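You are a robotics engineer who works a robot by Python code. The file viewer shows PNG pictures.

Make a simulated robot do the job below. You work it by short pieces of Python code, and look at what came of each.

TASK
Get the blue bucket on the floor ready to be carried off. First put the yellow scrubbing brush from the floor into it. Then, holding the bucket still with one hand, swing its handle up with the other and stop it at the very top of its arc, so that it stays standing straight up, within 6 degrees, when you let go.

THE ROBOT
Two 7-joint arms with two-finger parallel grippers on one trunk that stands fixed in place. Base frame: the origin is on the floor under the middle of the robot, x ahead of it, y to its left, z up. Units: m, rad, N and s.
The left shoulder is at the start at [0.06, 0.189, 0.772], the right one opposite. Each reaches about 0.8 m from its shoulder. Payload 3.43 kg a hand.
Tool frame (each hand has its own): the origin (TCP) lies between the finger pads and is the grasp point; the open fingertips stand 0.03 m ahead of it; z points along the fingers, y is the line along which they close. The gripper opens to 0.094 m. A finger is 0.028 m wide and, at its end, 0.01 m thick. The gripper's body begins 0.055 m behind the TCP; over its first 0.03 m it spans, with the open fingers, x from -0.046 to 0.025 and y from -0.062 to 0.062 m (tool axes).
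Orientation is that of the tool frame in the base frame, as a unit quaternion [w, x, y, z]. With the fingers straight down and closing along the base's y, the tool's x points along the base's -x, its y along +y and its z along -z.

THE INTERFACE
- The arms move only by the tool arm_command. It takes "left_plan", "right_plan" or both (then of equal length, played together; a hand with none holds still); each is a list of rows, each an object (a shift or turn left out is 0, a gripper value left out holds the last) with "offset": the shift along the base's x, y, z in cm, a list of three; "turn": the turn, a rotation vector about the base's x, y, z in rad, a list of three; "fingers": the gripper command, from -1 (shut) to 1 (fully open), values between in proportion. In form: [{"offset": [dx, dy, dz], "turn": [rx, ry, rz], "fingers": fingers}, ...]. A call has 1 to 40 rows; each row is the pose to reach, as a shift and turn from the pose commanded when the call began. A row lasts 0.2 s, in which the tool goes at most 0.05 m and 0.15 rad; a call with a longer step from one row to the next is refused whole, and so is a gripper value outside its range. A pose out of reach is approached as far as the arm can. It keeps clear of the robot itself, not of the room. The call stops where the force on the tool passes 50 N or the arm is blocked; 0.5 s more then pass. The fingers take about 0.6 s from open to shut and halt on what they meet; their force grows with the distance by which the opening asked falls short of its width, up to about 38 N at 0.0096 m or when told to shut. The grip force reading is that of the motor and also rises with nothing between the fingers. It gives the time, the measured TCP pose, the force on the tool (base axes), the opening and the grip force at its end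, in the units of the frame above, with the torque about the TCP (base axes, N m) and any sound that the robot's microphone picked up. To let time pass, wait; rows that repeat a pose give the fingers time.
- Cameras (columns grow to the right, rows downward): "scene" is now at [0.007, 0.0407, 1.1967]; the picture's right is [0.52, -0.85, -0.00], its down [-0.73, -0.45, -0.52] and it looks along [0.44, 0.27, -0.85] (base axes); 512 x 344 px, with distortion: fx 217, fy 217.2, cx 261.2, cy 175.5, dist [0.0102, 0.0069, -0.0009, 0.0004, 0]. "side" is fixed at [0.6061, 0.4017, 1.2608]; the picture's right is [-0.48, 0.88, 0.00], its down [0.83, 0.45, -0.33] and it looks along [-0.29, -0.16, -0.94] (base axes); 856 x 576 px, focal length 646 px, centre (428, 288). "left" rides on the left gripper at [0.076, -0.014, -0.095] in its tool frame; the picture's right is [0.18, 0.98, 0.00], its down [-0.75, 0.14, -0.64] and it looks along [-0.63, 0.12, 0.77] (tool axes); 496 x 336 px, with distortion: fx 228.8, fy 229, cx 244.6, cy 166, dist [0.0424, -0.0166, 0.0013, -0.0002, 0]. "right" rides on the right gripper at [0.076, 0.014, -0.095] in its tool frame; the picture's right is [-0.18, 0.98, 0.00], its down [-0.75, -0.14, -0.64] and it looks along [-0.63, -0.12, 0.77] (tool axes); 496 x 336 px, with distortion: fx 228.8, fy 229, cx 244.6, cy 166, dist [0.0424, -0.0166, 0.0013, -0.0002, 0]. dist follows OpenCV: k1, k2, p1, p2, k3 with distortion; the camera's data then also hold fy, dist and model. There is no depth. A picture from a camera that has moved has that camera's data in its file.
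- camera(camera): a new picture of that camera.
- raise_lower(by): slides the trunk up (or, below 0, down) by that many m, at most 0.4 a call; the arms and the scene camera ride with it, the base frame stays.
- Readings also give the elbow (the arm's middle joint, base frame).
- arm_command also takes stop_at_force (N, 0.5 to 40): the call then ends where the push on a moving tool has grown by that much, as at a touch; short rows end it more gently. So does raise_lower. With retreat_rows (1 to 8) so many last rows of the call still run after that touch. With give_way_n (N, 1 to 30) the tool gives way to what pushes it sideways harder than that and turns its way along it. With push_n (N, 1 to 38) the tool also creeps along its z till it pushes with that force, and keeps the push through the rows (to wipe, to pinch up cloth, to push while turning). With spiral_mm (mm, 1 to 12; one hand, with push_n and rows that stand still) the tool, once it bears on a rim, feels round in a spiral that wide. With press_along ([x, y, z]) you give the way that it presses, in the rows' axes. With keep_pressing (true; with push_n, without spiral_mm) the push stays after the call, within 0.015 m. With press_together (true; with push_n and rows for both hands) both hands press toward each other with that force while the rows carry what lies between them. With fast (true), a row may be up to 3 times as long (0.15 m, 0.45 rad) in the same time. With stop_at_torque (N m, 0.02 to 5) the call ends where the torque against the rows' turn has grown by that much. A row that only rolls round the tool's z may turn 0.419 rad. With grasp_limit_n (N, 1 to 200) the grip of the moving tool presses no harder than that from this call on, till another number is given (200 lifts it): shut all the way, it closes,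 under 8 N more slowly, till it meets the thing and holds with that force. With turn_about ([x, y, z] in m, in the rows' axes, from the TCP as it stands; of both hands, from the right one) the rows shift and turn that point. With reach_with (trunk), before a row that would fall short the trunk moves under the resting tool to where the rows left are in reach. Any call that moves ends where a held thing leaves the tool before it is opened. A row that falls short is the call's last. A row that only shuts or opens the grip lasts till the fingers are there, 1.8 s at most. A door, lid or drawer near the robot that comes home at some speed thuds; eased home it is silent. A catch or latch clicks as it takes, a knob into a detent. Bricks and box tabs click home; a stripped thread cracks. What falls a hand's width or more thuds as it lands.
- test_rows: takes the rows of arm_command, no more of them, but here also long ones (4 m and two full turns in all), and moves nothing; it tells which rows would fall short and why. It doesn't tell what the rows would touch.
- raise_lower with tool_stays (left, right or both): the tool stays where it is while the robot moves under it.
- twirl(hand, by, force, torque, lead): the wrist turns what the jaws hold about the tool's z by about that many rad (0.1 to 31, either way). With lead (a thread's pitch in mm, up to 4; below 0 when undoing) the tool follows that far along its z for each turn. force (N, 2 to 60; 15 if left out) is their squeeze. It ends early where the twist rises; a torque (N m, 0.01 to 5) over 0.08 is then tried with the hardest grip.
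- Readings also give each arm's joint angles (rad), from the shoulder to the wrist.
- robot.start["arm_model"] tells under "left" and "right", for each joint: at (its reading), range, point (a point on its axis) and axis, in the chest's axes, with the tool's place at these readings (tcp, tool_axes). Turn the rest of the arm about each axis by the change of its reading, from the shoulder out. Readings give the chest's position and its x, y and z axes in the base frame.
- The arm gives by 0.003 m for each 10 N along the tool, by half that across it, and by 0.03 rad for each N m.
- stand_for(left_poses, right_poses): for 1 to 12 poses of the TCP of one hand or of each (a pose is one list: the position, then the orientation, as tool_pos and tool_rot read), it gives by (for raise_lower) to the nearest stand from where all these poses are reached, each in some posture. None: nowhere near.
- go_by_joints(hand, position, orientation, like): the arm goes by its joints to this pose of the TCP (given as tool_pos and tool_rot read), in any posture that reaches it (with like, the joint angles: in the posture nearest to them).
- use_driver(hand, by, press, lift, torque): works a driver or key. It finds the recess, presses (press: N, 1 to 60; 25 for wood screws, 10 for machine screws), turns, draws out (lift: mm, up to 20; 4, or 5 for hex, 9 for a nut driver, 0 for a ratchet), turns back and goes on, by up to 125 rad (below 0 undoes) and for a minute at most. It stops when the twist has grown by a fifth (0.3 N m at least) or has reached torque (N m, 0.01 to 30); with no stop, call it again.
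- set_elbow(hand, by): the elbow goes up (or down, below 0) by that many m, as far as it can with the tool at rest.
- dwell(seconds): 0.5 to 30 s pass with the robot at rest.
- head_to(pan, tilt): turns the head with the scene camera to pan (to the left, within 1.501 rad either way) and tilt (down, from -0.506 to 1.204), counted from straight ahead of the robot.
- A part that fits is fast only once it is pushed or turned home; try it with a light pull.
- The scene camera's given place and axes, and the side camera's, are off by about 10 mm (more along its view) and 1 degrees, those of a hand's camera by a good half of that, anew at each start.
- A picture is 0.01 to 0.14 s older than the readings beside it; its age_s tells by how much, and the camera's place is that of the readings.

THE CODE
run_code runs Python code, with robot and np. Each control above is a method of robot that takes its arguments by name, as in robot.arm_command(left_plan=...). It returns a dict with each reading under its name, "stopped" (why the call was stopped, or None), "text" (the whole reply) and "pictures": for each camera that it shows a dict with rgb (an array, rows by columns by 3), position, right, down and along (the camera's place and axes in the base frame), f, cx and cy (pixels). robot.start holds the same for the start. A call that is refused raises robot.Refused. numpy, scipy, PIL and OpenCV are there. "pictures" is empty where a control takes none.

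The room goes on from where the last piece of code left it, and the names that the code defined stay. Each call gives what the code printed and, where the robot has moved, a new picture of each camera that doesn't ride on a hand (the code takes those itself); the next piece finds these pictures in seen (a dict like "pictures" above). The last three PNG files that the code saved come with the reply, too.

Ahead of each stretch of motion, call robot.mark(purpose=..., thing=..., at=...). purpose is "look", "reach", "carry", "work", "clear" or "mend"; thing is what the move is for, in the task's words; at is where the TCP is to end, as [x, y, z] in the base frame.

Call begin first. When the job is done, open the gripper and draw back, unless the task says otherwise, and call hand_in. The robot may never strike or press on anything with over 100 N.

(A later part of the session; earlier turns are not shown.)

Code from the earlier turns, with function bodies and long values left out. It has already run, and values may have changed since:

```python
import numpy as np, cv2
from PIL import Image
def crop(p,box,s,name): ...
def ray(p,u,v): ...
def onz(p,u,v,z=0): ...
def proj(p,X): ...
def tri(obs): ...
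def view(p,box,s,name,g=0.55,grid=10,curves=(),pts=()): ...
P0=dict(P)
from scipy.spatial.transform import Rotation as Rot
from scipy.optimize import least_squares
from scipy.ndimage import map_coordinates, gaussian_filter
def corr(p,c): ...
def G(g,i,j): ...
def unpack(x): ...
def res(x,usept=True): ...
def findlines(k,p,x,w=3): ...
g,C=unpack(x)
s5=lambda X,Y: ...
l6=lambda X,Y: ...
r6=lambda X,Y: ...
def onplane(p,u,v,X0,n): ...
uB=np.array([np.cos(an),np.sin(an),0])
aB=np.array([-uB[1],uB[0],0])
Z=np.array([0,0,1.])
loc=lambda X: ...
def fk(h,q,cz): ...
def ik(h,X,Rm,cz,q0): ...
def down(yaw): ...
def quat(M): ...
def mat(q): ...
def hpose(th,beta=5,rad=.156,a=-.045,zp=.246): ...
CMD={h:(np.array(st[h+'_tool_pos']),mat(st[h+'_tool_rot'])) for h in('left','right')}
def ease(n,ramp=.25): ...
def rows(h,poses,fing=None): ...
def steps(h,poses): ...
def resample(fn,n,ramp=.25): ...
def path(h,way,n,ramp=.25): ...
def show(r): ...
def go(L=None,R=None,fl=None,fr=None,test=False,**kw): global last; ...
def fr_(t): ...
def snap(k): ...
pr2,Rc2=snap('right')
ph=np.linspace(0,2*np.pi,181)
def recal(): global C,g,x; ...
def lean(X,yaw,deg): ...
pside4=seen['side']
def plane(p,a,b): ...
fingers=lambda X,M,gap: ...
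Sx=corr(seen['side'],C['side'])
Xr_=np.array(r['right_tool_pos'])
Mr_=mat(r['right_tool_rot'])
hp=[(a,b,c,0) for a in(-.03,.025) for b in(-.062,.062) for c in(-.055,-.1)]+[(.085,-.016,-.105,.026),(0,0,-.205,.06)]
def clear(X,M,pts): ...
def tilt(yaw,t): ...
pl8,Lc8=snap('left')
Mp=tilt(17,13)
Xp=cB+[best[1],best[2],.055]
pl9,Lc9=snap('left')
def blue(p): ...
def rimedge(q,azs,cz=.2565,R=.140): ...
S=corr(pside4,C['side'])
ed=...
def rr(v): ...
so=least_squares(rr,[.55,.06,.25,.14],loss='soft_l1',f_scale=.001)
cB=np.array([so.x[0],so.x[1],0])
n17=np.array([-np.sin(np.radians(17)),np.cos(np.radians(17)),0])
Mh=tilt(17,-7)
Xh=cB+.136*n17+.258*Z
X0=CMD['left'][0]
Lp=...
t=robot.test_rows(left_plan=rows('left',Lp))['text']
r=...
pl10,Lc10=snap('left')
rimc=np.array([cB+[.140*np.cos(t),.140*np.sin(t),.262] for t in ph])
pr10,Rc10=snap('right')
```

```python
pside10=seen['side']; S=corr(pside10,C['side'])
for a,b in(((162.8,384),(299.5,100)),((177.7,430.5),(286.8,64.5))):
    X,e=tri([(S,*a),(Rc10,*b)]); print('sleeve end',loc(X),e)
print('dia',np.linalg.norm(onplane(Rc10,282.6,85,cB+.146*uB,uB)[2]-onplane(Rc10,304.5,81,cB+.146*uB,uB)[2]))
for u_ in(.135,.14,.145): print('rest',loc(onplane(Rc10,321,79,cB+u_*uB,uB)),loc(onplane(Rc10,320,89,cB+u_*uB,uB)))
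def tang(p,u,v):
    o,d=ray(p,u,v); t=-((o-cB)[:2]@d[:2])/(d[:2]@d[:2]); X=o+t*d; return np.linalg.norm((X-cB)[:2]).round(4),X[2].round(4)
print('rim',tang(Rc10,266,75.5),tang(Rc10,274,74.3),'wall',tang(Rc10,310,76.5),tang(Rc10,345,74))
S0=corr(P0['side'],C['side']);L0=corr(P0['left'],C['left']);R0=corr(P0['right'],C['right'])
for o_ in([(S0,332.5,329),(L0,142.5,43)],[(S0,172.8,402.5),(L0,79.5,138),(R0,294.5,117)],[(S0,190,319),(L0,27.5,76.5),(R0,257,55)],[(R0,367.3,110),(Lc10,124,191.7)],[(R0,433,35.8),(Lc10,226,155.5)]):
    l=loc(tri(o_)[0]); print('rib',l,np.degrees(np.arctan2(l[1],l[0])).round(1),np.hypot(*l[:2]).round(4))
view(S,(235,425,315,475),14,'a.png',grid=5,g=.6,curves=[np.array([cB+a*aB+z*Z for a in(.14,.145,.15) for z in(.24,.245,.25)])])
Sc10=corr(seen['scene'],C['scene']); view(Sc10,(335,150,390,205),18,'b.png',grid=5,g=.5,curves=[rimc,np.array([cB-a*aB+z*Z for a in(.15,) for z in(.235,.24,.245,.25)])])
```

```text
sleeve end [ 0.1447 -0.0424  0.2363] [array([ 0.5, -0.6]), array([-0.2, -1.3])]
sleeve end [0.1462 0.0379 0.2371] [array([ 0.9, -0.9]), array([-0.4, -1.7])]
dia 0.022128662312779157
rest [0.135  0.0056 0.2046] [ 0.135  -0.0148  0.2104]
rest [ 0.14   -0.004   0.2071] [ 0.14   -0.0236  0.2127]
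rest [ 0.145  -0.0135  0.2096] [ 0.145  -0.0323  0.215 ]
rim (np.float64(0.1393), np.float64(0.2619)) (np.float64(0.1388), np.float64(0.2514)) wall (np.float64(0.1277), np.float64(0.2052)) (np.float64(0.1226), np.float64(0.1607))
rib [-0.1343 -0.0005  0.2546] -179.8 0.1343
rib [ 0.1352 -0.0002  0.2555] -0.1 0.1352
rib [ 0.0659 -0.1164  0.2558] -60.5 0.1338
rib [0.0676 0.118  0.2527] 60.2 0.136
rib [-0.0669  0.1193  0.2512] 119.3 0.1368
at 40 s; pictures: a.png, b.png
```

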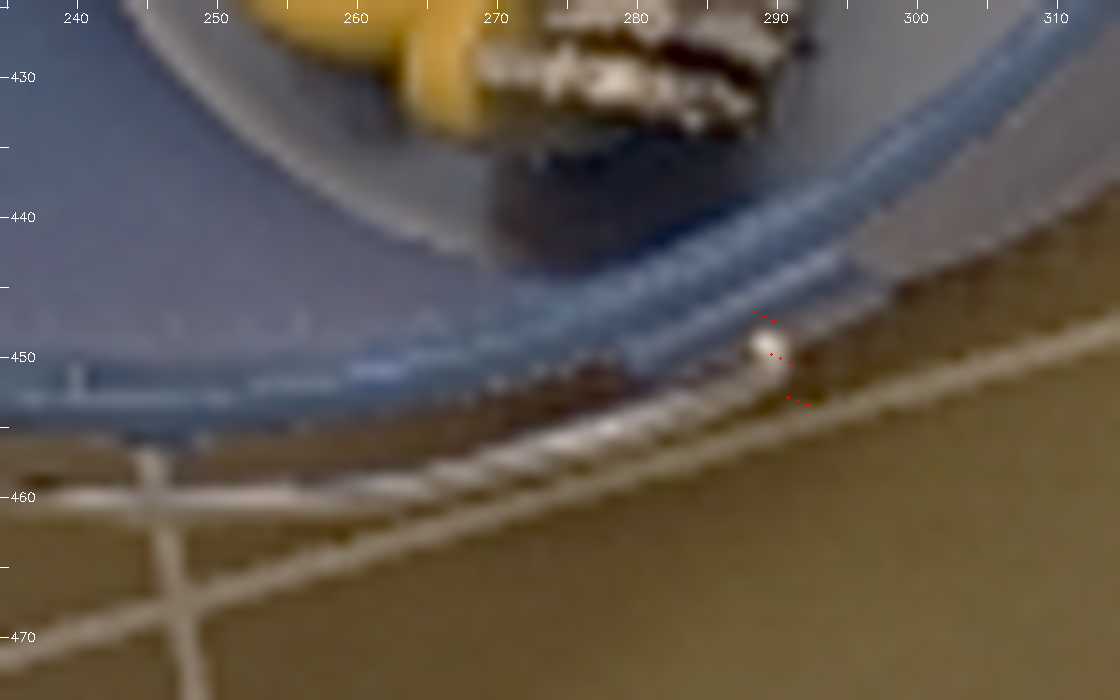

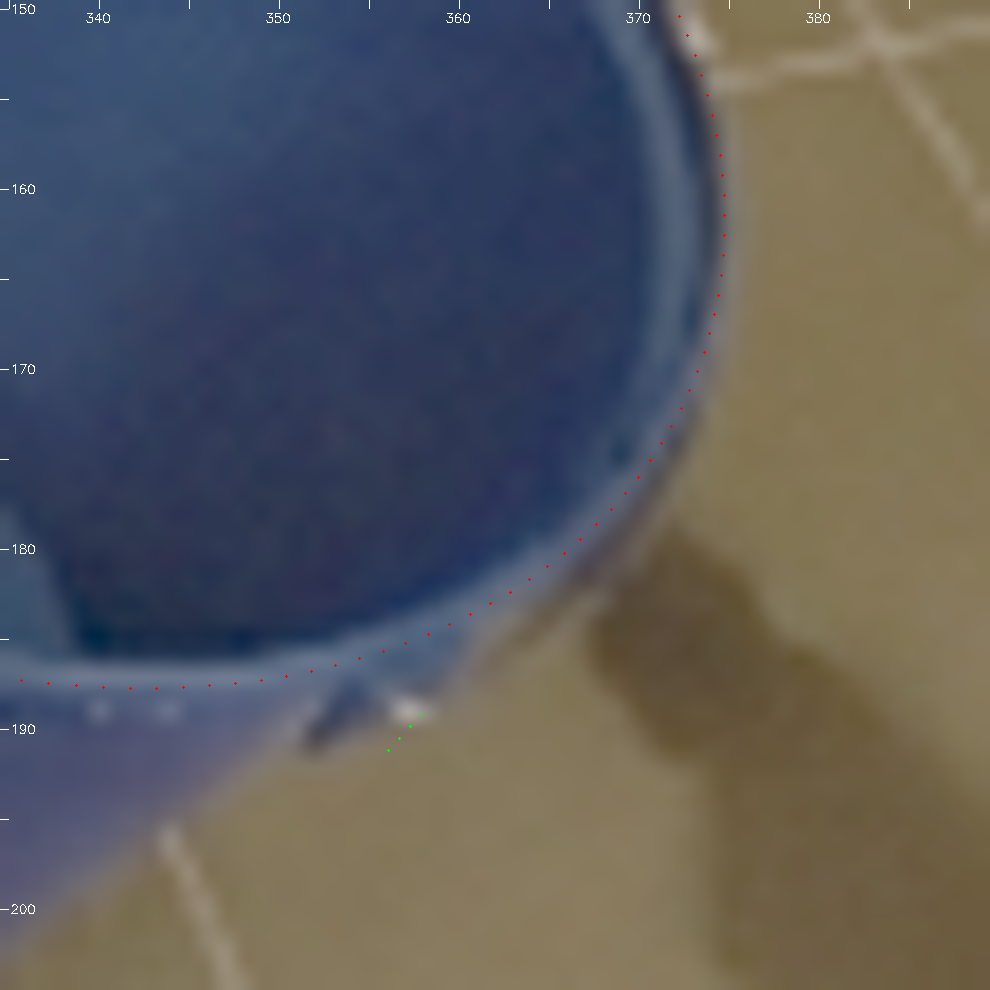

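```python
for uv in[(195,441),(212,452),(238,459.7),(262,459),(280,454)]:
    l=loc(onz(S,*uv,.24)); print('wire',l,np.hypot(*l[:2]).round(4))
for uv,yy in[((117,281),-.017),((126.5,284.5),.017),((111,263),-.017)]: print('bump',Mr_.T@(onz(Sx,*uv,Xr_[2]-yy)-Xr_))
ya=13; nh=np.array([-np.sin(np.radians(ya)),np.cos(np.radians(ya)),0]); Mh=tilt(ya,-7); Xh=cB+.1362*nh+.258*Z
Xs,Ms=hpose(0,6,.159,-.053,.2365)
for nm,p_ in(('tip',[-.014,0,.03]),('bump',[-.046,0,-.06]),('body',[-.028,0,-.055])):
    l=loc(Xs+Ms@p_); print(nm,l,np.hypot(*l[:2]).round(4))
n=10
Rp=path('right',[(Xs-.04*aB+.007*uB+.004*Z,Ms),(Xs,Ms)],n,.4); Lp=path('left',[(Xh,Mh)],n,.4)
go(Lp,Rp,test=True)
def swing(X,M,deg,zp=.243):
    Rm=Rot.from_rotvec(-aB*np.radians(deg)).as_matrix(); c=cB+zp*Z; return c+Rm@(X-c),Rm@M
go(Lp+[Lp[-1]]*19,Rp+[swing(Xs,Ms,t) for t in np.linspace(5,95,19)],test=True); print(loc(swing(Xs,Ms,92.3)[0]))
```

```text
wire [0.1282 0.0664 0.24  ] 0.1444
wire [0.1102 0.0937 0.24  ] 0.1446
wire [0.0783 0.1221 0.24  ] 0.145
wire [0.0448 0.1374 0.24  ] 0.1445
wire [0.0172 0.1426 0.24  ] 0.1436
bump [-0.0402 -0.0168 -0.0573]
bump [-0.0422  0.0172 -0.0629]
bump [-0.0437 -0.0168 -0.0908]
tip [ 0.1419 -0.0246  0.2365] 0.1441
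bump [ 0.1195 -0.1175  0.2365] 0.1676
body [ 0.1369 -0.1106  0.2365] 0.176
every row is in reach
every row is in reach
[ 0.0001 -0.053   0.4021]
at 40 s; pictures: scene, side
```

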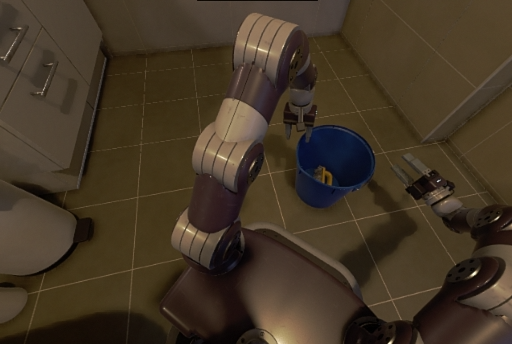

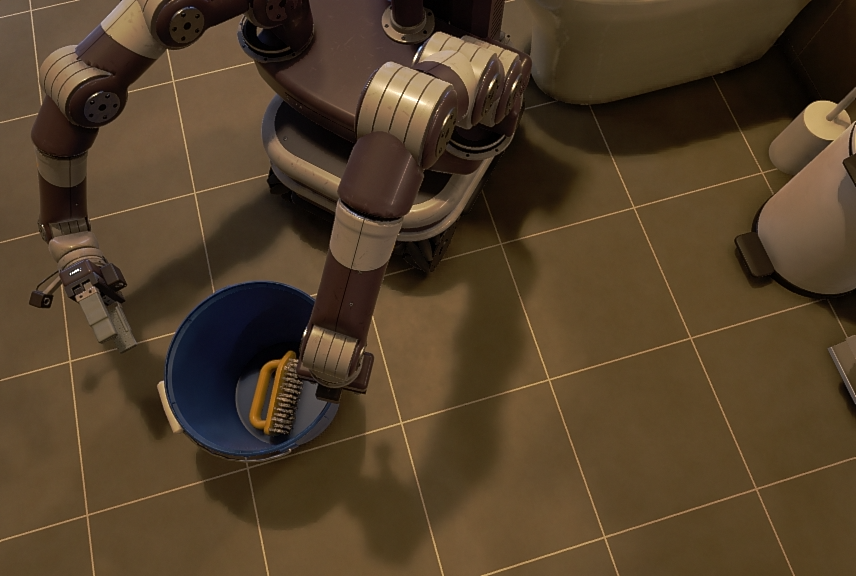

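```python
Xs,Ms=hpose(0,1,.156,-.055,.2355)
Rp=path('right',[(Xs-.04*aB+.007*uB+.004*Z,Ms),(Xs,Ms)],n,.4)
robot.mark(purpose='reach',thing='blue bucket',at=list(Xh))
r=go(Lp,Rp,fl=np.linspace(.2,-.25,n),fr=np.linspace(.2,-.07,n))
if r['stopped'] is None: r=go([(Xh,Mh)],fl=-1,grasp_limit_n=18)
pl11,Lc11=snap('left'); view(Lc11,(0,0,496,336),2,'a.png',grid=20,curves=[rimc])
pr11,Rc11=snap('right'); 
sl=np.array([cB+.146*uB+.2367*Z+t*aB for t in np.linspace(-.044,.044,9)])
view(Rc11,(130,0,380,230),5,'b.png',grid=10,g=.7,curves=[rimc,sl])
ps11,S11=snap('side'); view(S11,(90,320,220,450),8,'c.png',grid=5,g=.7,curves=[rimc,sl])
```

```text
t: 41.9
left_tool_pos: [0.5217, 0.1953, 0.2584]
left_tool_rot: [0.007, -0.113, 0.992, -0.061]
left_ft_force: [-0.4, 0.2, 0.3]
left_wrist_torque: [0.0, 0.03, 0.0]
left_finger_gap: 0.0351
left_grip_force: 0.0
left_joint angles: [0.066, 0.82, 0.07, 1.59, 0.201, 0.649, 0.002]
left_elbow: [0.3214, 0.2042, 0.656]
right_tool_pos: [0.647, -0.0737, 0.237]
right_tool_rot: [0.677, -0.676, 0.206, -0.205]
right_ft_force: [-0.1, -1.1, 0.8]
right_wrist_torque: [0.03, -0.01, 0.0]
right_finger_gap: 0.045
right_grip_force: 0.0
right_joint angles: [0.115, 1.339, 0.393, 0.866, -1.155, -1.333, -1.073]
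right_elbow: [0.365, -0.2249, 0.4537]
left joints allow a turn about the tool's z of: [2.967, -2.967]
right joints allow a turn about the tool's z of: [4.014, -2.094]
trunk travel left (down, up): [-0.046, 0.944]
chest position: [0.0001, -0.0007, 0.4738]
chest axes: [[1.0, 0.0, -0.0026], [0.0, 1.0, 0.0], [0.0026, 0.0, 1.0]]
head pan, tilt: [0.553, 1.025]
t: 43.8
left_tool_pos: [0.5218, 0.1953, 0.2581]
left_tool_rot: [0.007, -0.117, 0.991, -0.062]
left_ft_force: [0.4, -1.5, 0.3]
left_mean force: [-0.02, -0.12, 0.12]
left_wrist_torque: [-0.07, 0.01, 0.15]
left_finger_gap: 0.0108
left_grip_force: 19.1
left_joint angles: [0.066, 0.82, 0.072, 1.59, 0.202, 0.646, 0.009]
left_elbow: [0.3214, 0.2042, 0.656]
right_tool_pos: [0.6468, -0.0741, 0.2368]
right_tool_rot: [0.677, -0.676, 0.206, -0.205]
right_ft_force: [0.2, 0.5, -0.3]
right_mean force: [-0.08, 0.18, 0.02]
right_wrist_torque: [0.0, 0.01, -0.01]
right_finger_gap: 0.045
right_grip_force: 0.0
right_joint angles: [0.117, 1.337, 0.393, 0.866, -1.155, -1.333, -1.073]
right_elbow: [0.365, -0.2249, 0.4537]
left joints allow a turn about the tool's z of: [2.967, -2.967]
trunk travel left (down, up): [-0.046, 0.944]
chest position: [0.0002, -0.0007, 0.4738]
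chest axes: [[1.0, 0.0, -0.0026], [0.0, 1.0, 0.0], [0.0026, 0.0, 1.0]]
head pan, tilt: [0.553, 1.025]
at 44 s; pictures: scene, side, a.png, b.png, c.png
```

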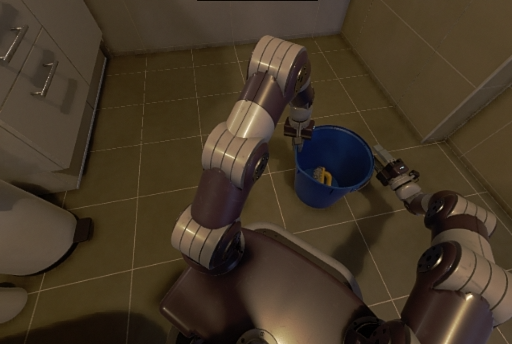

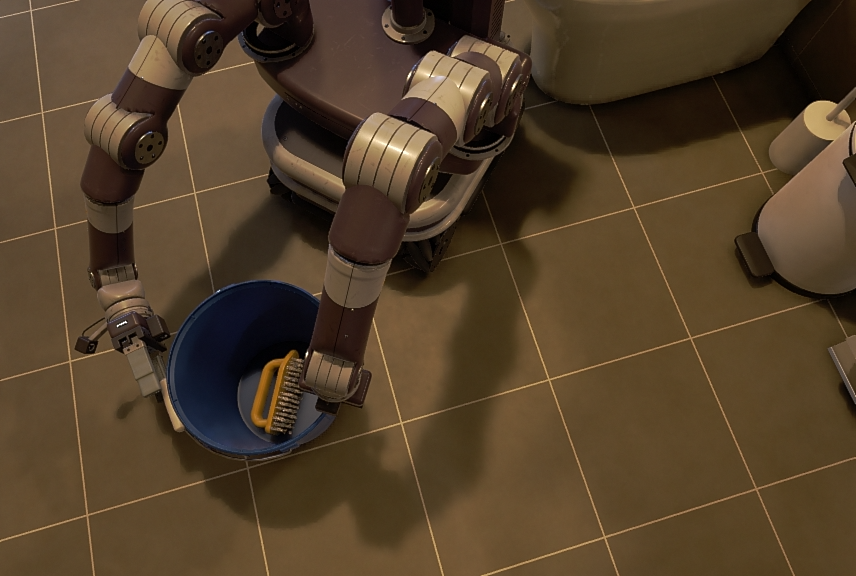

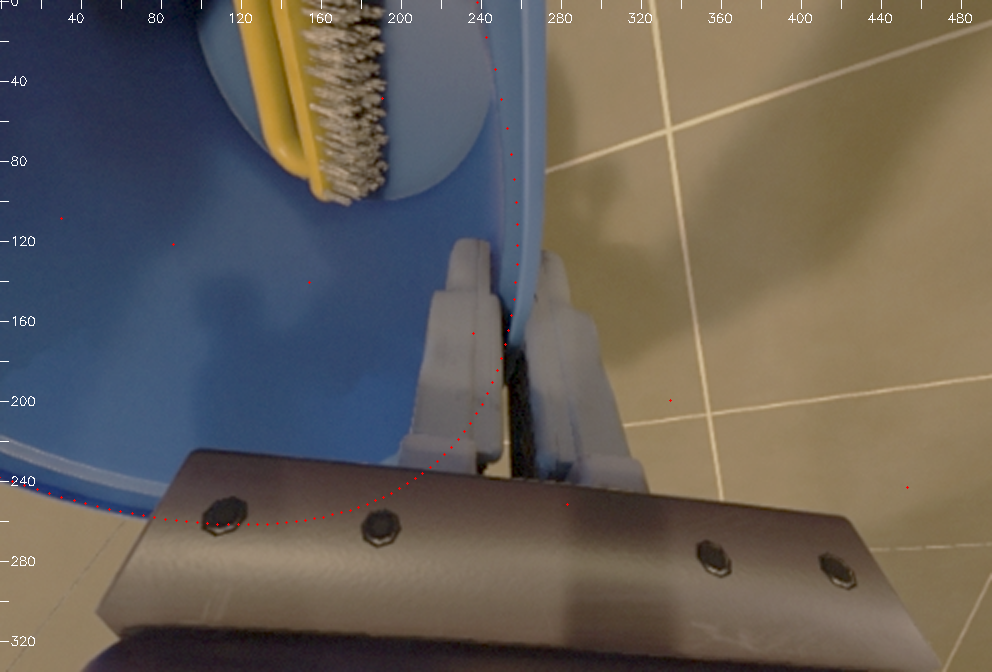

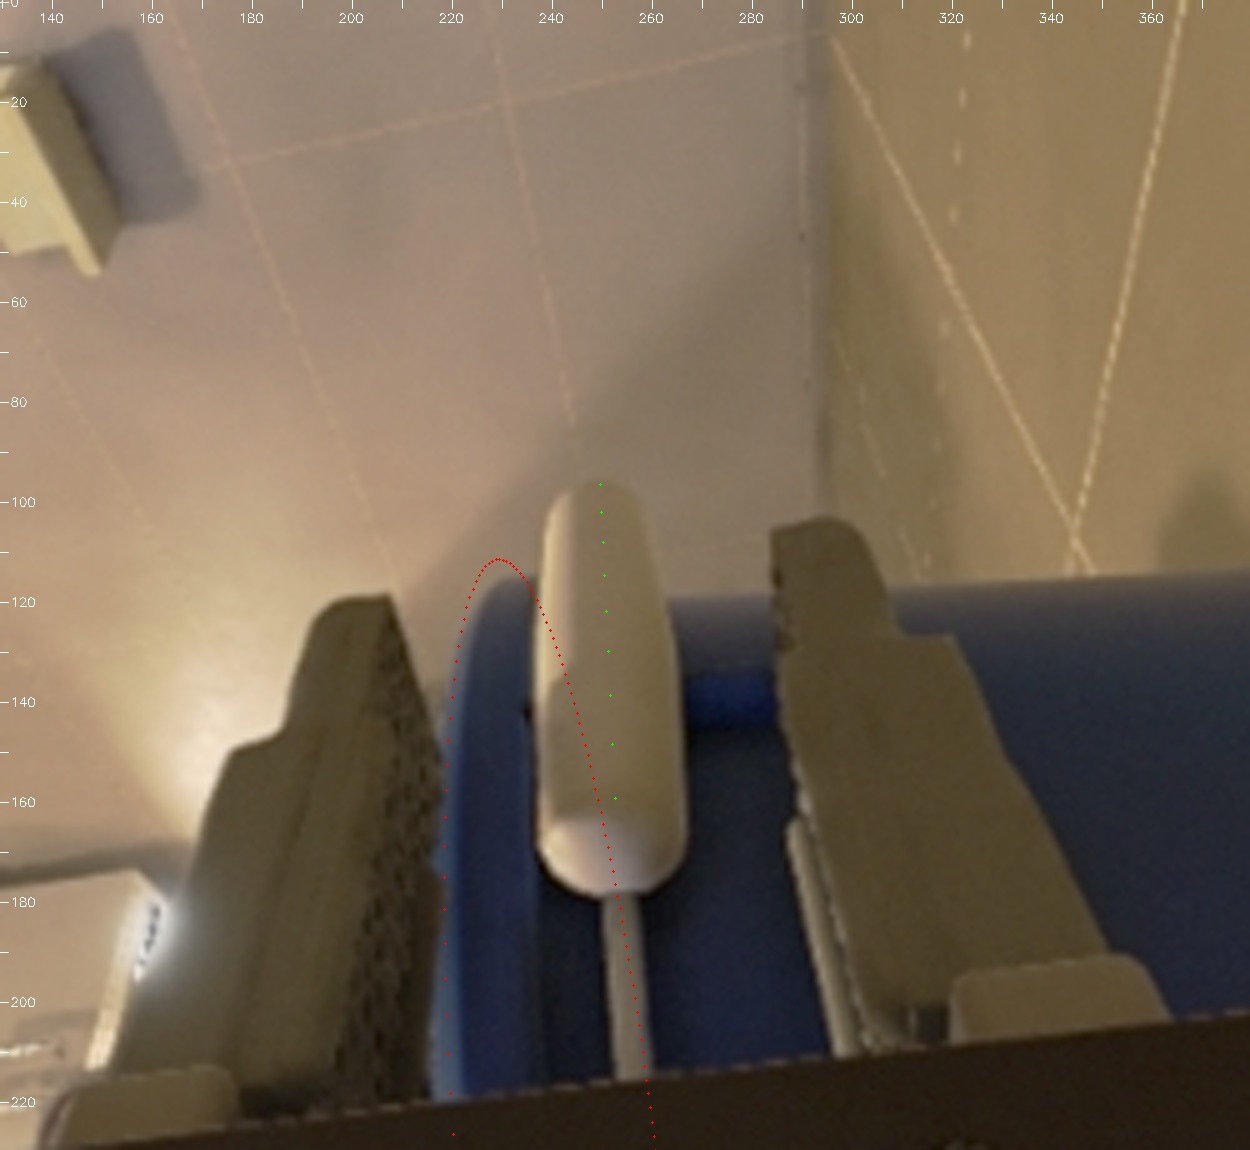

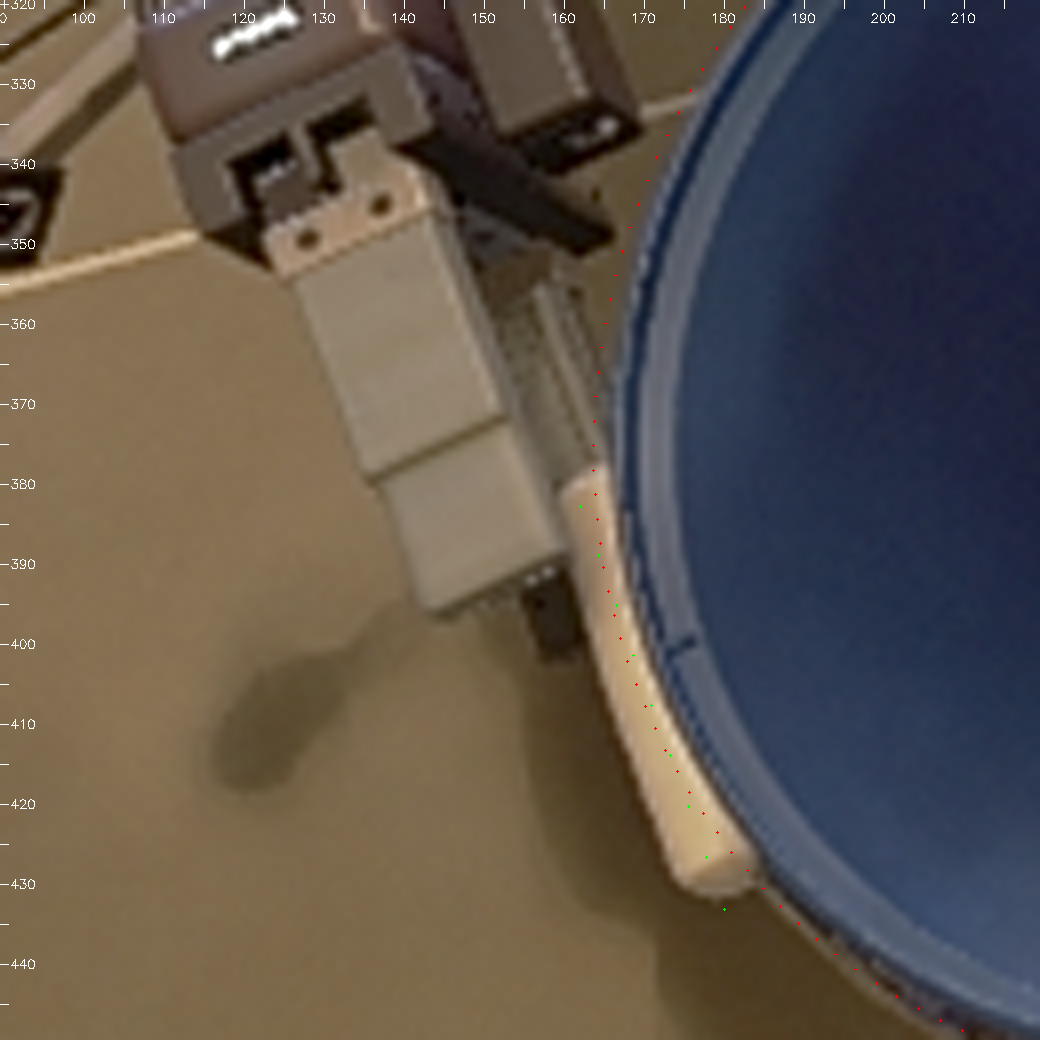

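```python
azS=list(range(182,225,3))+list(range(-105,-70,3))+list(range(5,40,3))
def fitS(q,azs=azS):
    ed=rimedge(q,azs); so=least_squares(lambda v:[np.linalg.norm(onz(p,*uv,.2626)[:2]-v[:2])-.1402 for p,uv in ed],cB[:2],loss='soft_l1',f_scale=.0007); return so.x,len(ed),np.median(abs(so.fun))
f0=fitS(S);f1=fitS(S11);print(f0,f1,f1[0]-f0[0])
print('rib',loc(onz(S,172.8,402.5,.2555)),loc(onz(S11,174.6,400.2,.2555)))
print('rim',tang(Rc11,234,115.3),'wall',tang(Rc11,270,118.5),tang(Rc11,345,114.7),tang(Rc11,378,113.8))
print('near end',loc(tri([(S11,164.5,380.5),(Rc11,252.3,169.5)])[0]),tri([(S11,164.5,380.5),(Rc11,252.3,169.5)])[1])
print('far end',loc(tri([(S11,179,428.3),(Rc11,249,102)])[0]))
print('finger tip',loc(onz(S11,160,388.7,.2368+.0325)),loc(onz(S11,142.5,396,.2368+.0325)),'tcp',loc(np.array(r['right_tool_pos'])))
a=view(S,(150,270,330,470),4,'a.png',g=.6);b=view(S11,(150,270,330,470),4,'a.png',g=.6); Image.fromarray(np.hstack([a,b])).save('a.png')
view(Rc11,(0,0,496,336),2,'b.png',grid=20)
```

```text
(array([0.5524, 0.0615]), 39, np.float64(0.0001258777004529421)) (array([0.5494, 0.0636]), 37, np.float64(0.00013395719214503998)) [-0.003   0.0022]
rib [ 0.1353 -0.0006  0.2555] [ 0.1317 -0.0027  0.2555]
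rim (np.float64(0.1353), np.float64(0.2577)) wall (np.float64(0.1257), np.float64(0.2207)) (np.float64(0.1166), np.float64(0.1433)) (np.float64(0.112), np.float64(0.1105))
near end [ 0.1404 -0.046   0.238 ] [array([ 0.2, -0.5]), array([-0.2, -1.3])]
far end [0.1447 0.0363 0.2377]
finger tip [ 0.1422 -0.0252  0.2693] [ 0.17   -0.0263  0.2693] tcp [ 0.1551 -0.0567  0.2368]
at 44 s; pictures: a.png, b.png
```

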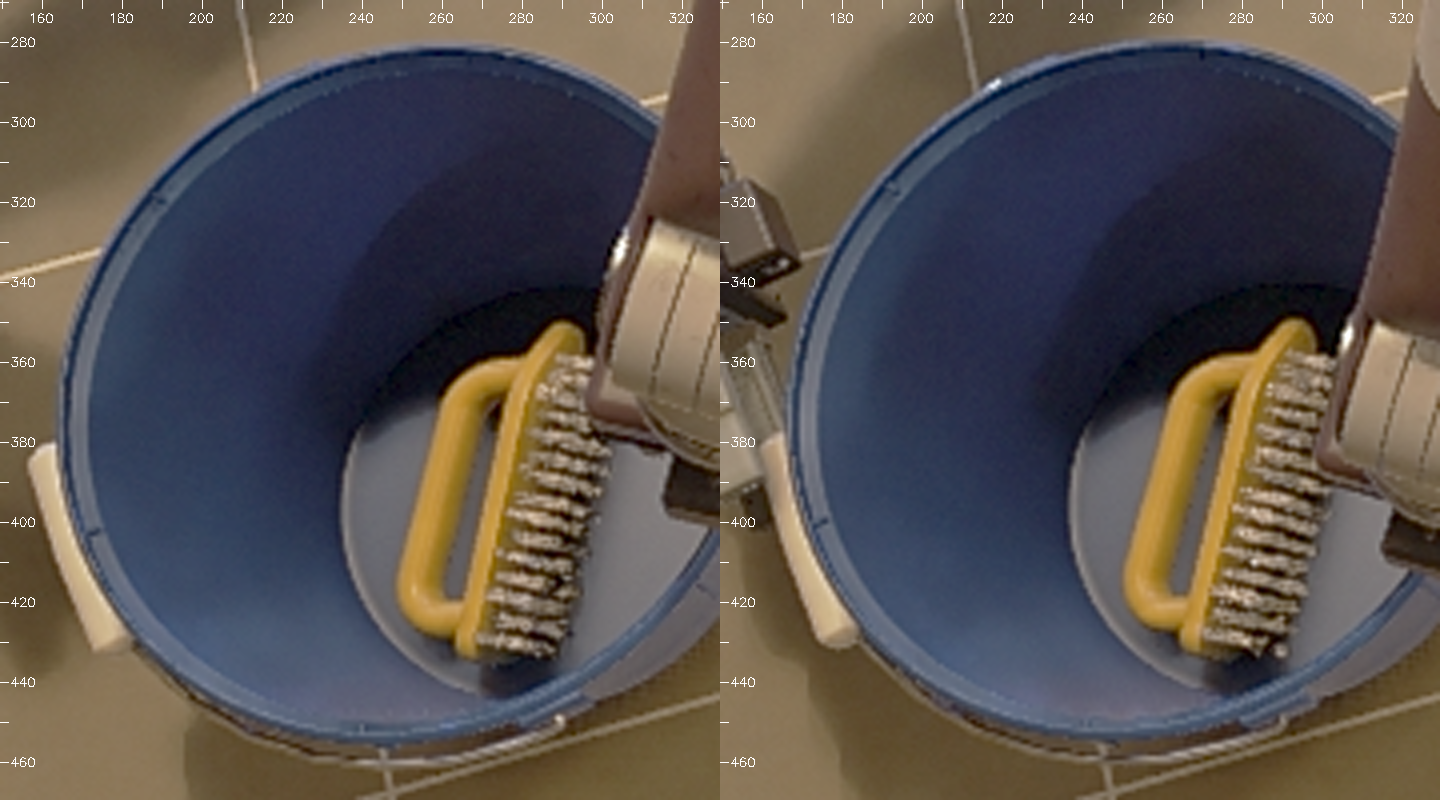

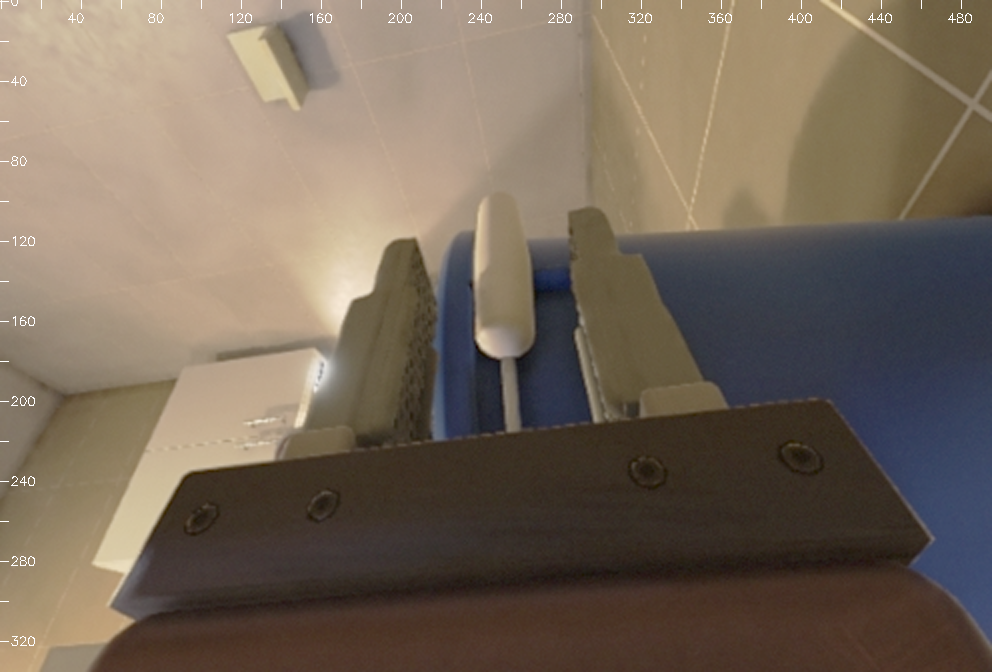

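```python
cB0=cB.copy(); cB=np.array([.5494,.0636,0]); an=np.radians(-36.1); uB=np.array([np.cos(an),np.sin(an),0]); aB=np.array([-uB[1],uB[0],0])
rimc=np.array([cB+[.140*np.cos(t),.140*np.sin(t),.262] for t in ph])
Xs,Ms=hpose(0,.5,.1545,-.055,.2365)
robot.mark(purpose='reach',thing="bucket's handle",at=list(Xs))
Rp=path('right',[(Xs,Ms)],3,.4)
r=go(R=Rp+[Rp[-1]],fr=[-.15,-.25,-.35,-1],grasp_limit_n=12)
pr12,Rc12=snap('right'); view(Rc12,(170,70,340,230),6,'b.png',grid=10,g=.7)
ps12,S12=snap('side'); view(S12,(90,320,220,450),8,'c.png',grid=5,g=.7,curves=[rimc])
print(loc(np.array(r['right_tool_pos'])))
```

```text
t: 46.1
left_tool_pos: [0.5216, 0.1954, 0.2581]
left_tool_rot: [0.007, -0.117, 0.991, -0.062]
left_ft_force: [0.8, 0.8, 0.8]
left_wrist_torque: [-0.12, -0.01, 0.14]
left_finger_gap: 0.0107
left_grip_force: 19.0
left_joint angles: [0.068, 0.82, 0.072, 1.592, 0.204, 0.646, 0.005]
left_elbow: [0.3224, 0.2063, 0.6557]
right_tool_pos: [0.6402, -0.0732, 0.2372]
right_tool_rot: [0.675, -0.671, 0.219, -0.214]
right_ft_force: [0.2, -2.1, -0.6]
right_wrist_torque: [0.05, 0.0, -0.05]
right_finger_gap: 0.0186
right_grip_force: 10.5
right_joint angles: [0.11, 1.286, 0.436, 0.922, -1.108, -1.337, -1.122]
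right_elbow: [0.3621, -0.2226, 0.4619]
right joints allow a turn about the tool's z of: [4.189, -1.92]
trunk travel left (down, up): [-0.046, 0.944]
chest position: [0.0002, -0.0007, 0.4738]
chest axes: [[1.0, -0.0001, -0.0027], [0.0001, 1.0, 0.0], [0.0027, 0.0, 1.0]]
head pan, tilt: [0.553, 1.025]
[ 0.154  -0.057   0.2372]
at 46 s; pictures: scene, side, b.png, c.png
```

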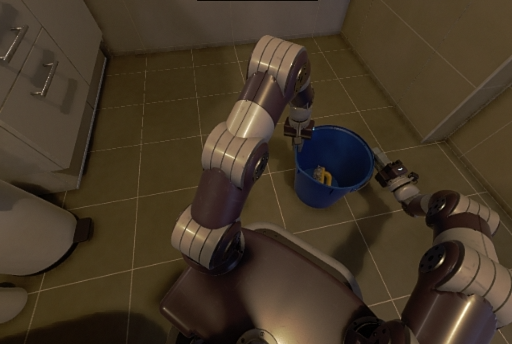

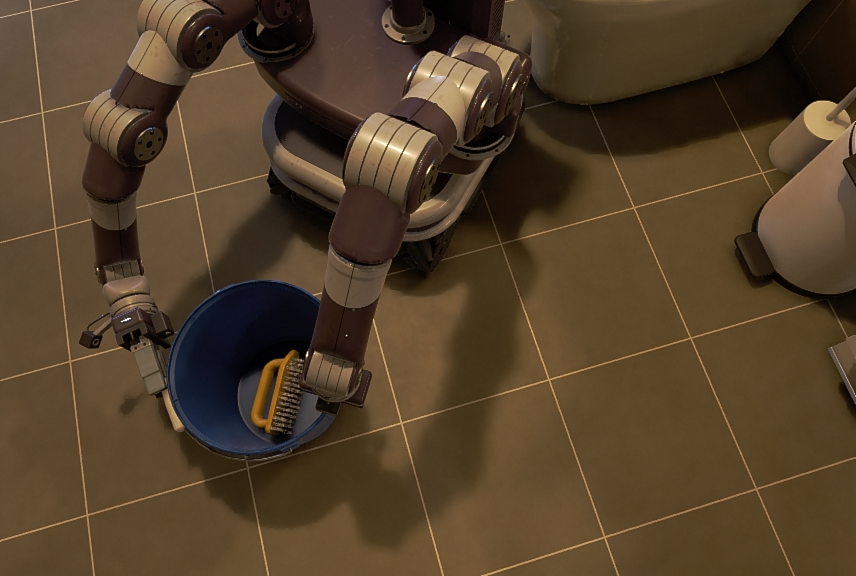

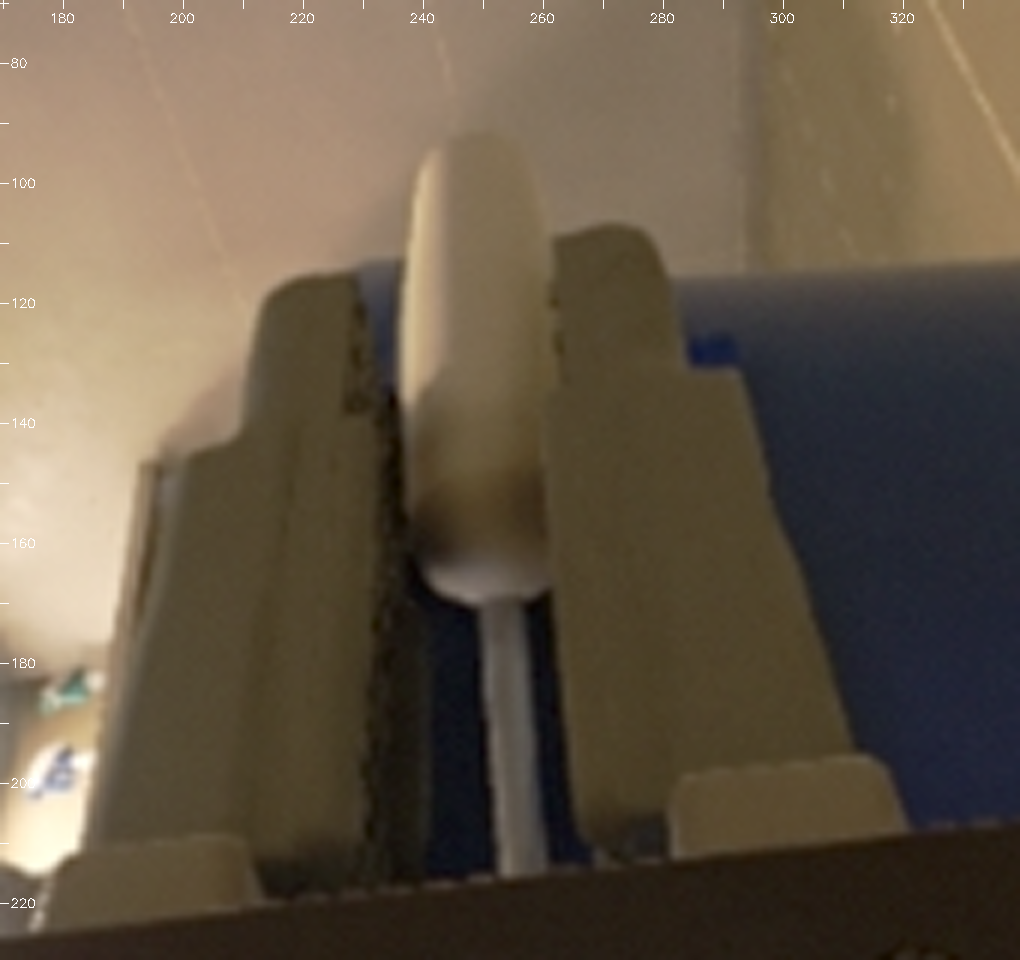

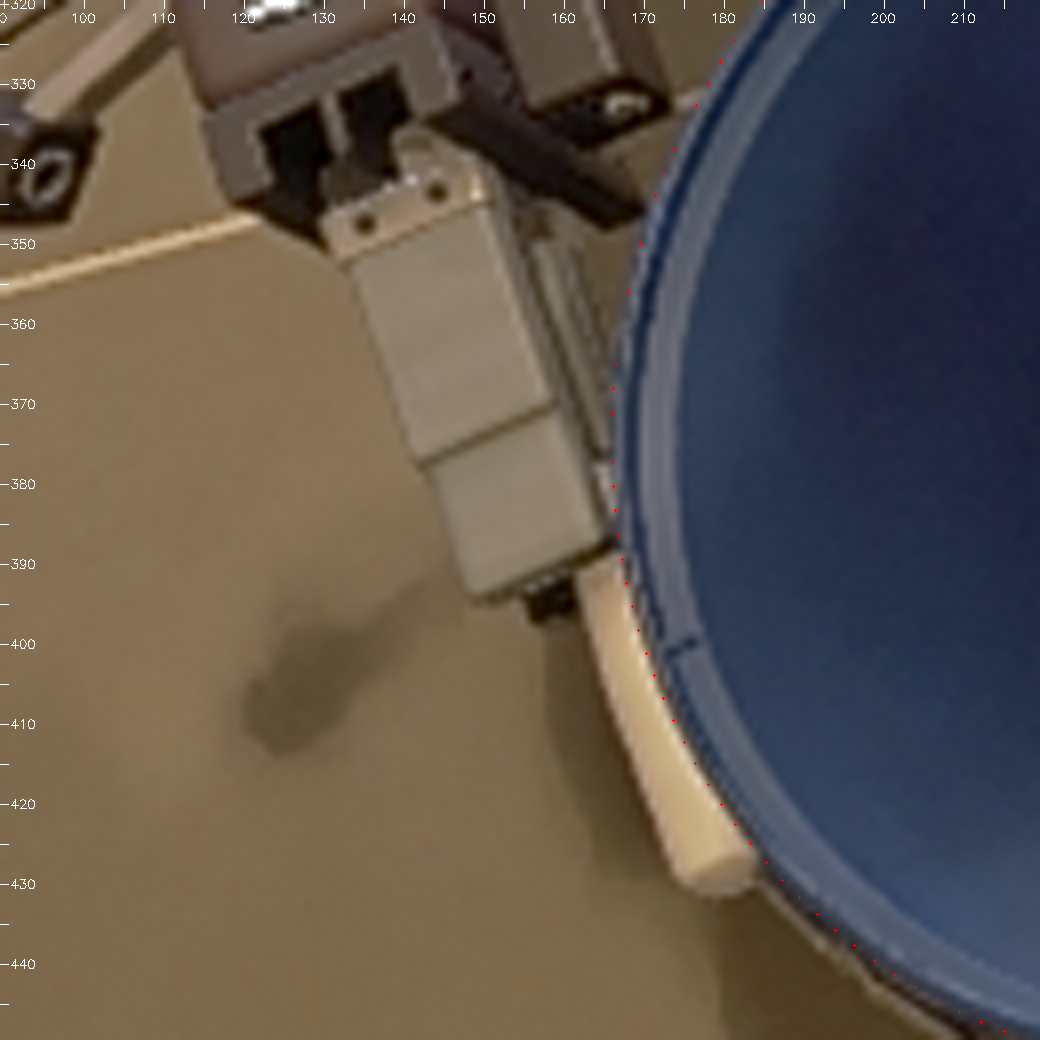

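```python
def oncyl(p,u,v,R,c=None,far=False):
    c=cB if c is None else c
    o,d=ray(p,u,v); oo=(o-c)[:2]; A=d[:2]@d[:2];B=oo@d[:2];D=B*B-A*(oo@oo-R*R); t=(-B+(1 if far else -1)*np.sqrt(D))/A; return o+t*d
for uv in[(253.7,181),(256,213)]: print('wire',loc(oncyl(Rc11,*uv,.145)))
for uv in[(253.3,172),(256.4,213)]: print('wire',loc(oncyl(Rc12,*uv,.145)))
print('scene pivot',oncyl(Sc10,357.2,188.9,.145,cB0),oncyl(Sc10,357.2,188.9,.143,cB0))
pr2c=corr(pr2,C['right']); view(pr2c,(270,140,330,220),12,'a.png',grid=5,g=.6,curves=[np.array([cB0+[.145*np.cos(t),.145*np.sin(t),z] for t in ph[110:170]]) for z in(.237,.243)])
ps,Sc12=snap('scene'); view(Sc12,(335,160,390,205),18,'b.png',grid=5,g=.5,curves=[np.array([cB+.144*(np.cos(t)*uB-np.sin(t)*aB)+z*Z for t in np.linspace(.5,np.pi/2,12)]) for z in(.237,.247)]+[rimc])
```

```text
wire [ 0.1371 -0.0472  0.2384]
wire [ 0.1291 -0.066   0.239 ]
wire [ 0.1375 -0.046   0.236 ]
wire [ 0.1271 -0.0698  0.2367]
scene pivot [ 0.4747 -0.061   0.2378] [ 0.481  -0.0624  0.229 ]
at 46 s; pictures: a.png, b.png
```

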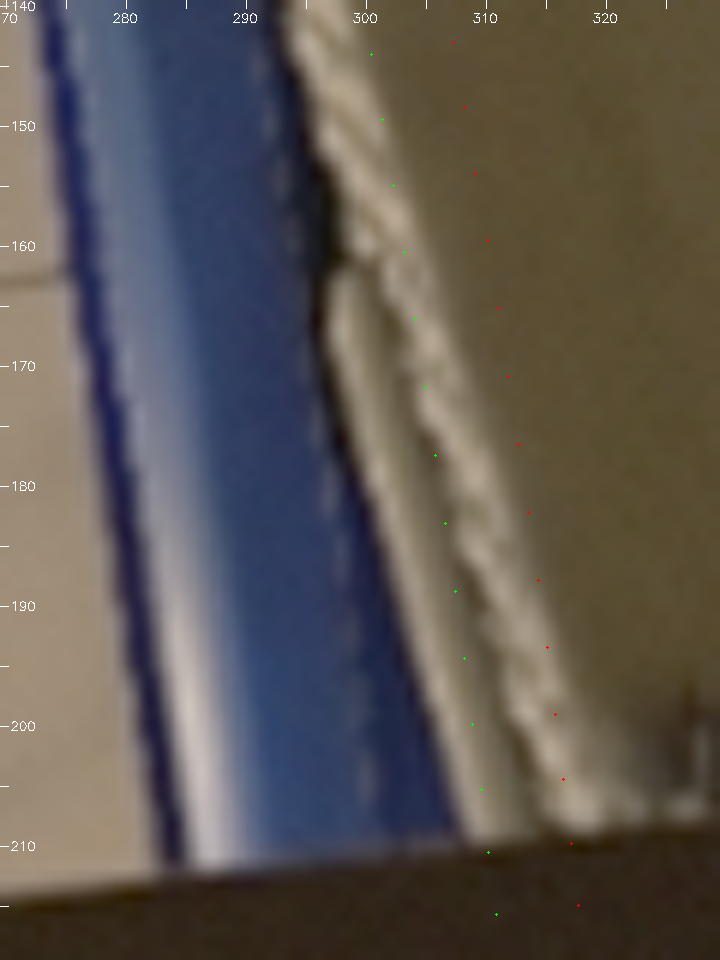

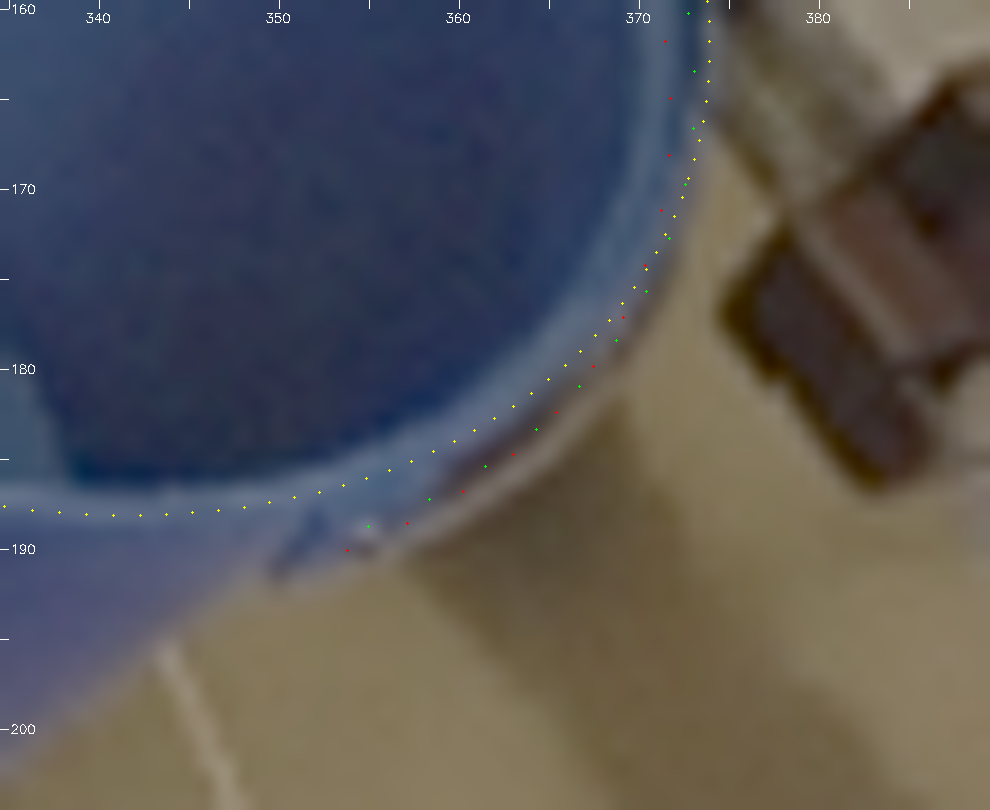

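```python
ZP=.244
robot.mark(purpose='work',thing="bucket's handle",at=list(swing(Xs,Ms,92.8,ZP)[0]))
Rp=[swing(Xs,Ms,t,ZP) for t in 35*ease(12,.15)]
r=go(R=Rp,stop_at_force=9)
pr13,Rc13=snap('right'); view(Rc13,(170,70,340,230),6,'b.png',grid=10,g=.7)
ps13,S13=snap('side'); view(S13,(100,260,340,480),5,'c.png',grid=10,g=.7,curves=[rimc])
print(loc(np.array(r['right_tool_pos'])))
```

```text
t: 50.5
left_tool_pos: [0.5221, 0.1954, 0.2581]
left_tool_rot: [0.007, -0.117, 0.991, -0.062]
left_ft_force: [1.1, 0.8, -0.6]
left_wrist_torque: [-0.12, -0.07, 0.1]
left_finger_gap: 0.0107
left_grip_force: 19.0
left_joint angles: [0.068, 0.822, 0.072, 1.588, 0.204, 0.648, 0.005]
left_elbow: [0.3221, 0.2062, 0.6564]
right_tool_pos: [0.6232, -0.0581, 0.3285]
right_tool_rot: [-0.576, 0.709, -0.006, 0.407]
right_ft_force: [0.5, -0.7, 0.0]
right_wrist_torque: [0.0, 0.07, 0.02]
right_finger_gap: 0.0186
right_grip_force: 10.5
right_joint angles: [0.082, 0.881, 0.62, 1.143, -1.087, -1.319, -1.744]
right_elbow: [0.3403, -0.2133, 0.5539]
right joints allow a turn about the tool's z of: [4.712, -1.396]
trunk travel left (down, up): [-0.046, 0.944]
chest position: [0.0001, -0.0007, 0.4738]
chest axes: [[1.0, 0.0, -0.0025], [0.0, 1.0, -0.0001], [0.0025, 0.0001, 1.0]]
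head pan, tilt: [0.553, 1.025]
[ 0.1313 -0.0548  0.3285]
at 50 s; pictures: scene, side, b.png, c.png
```

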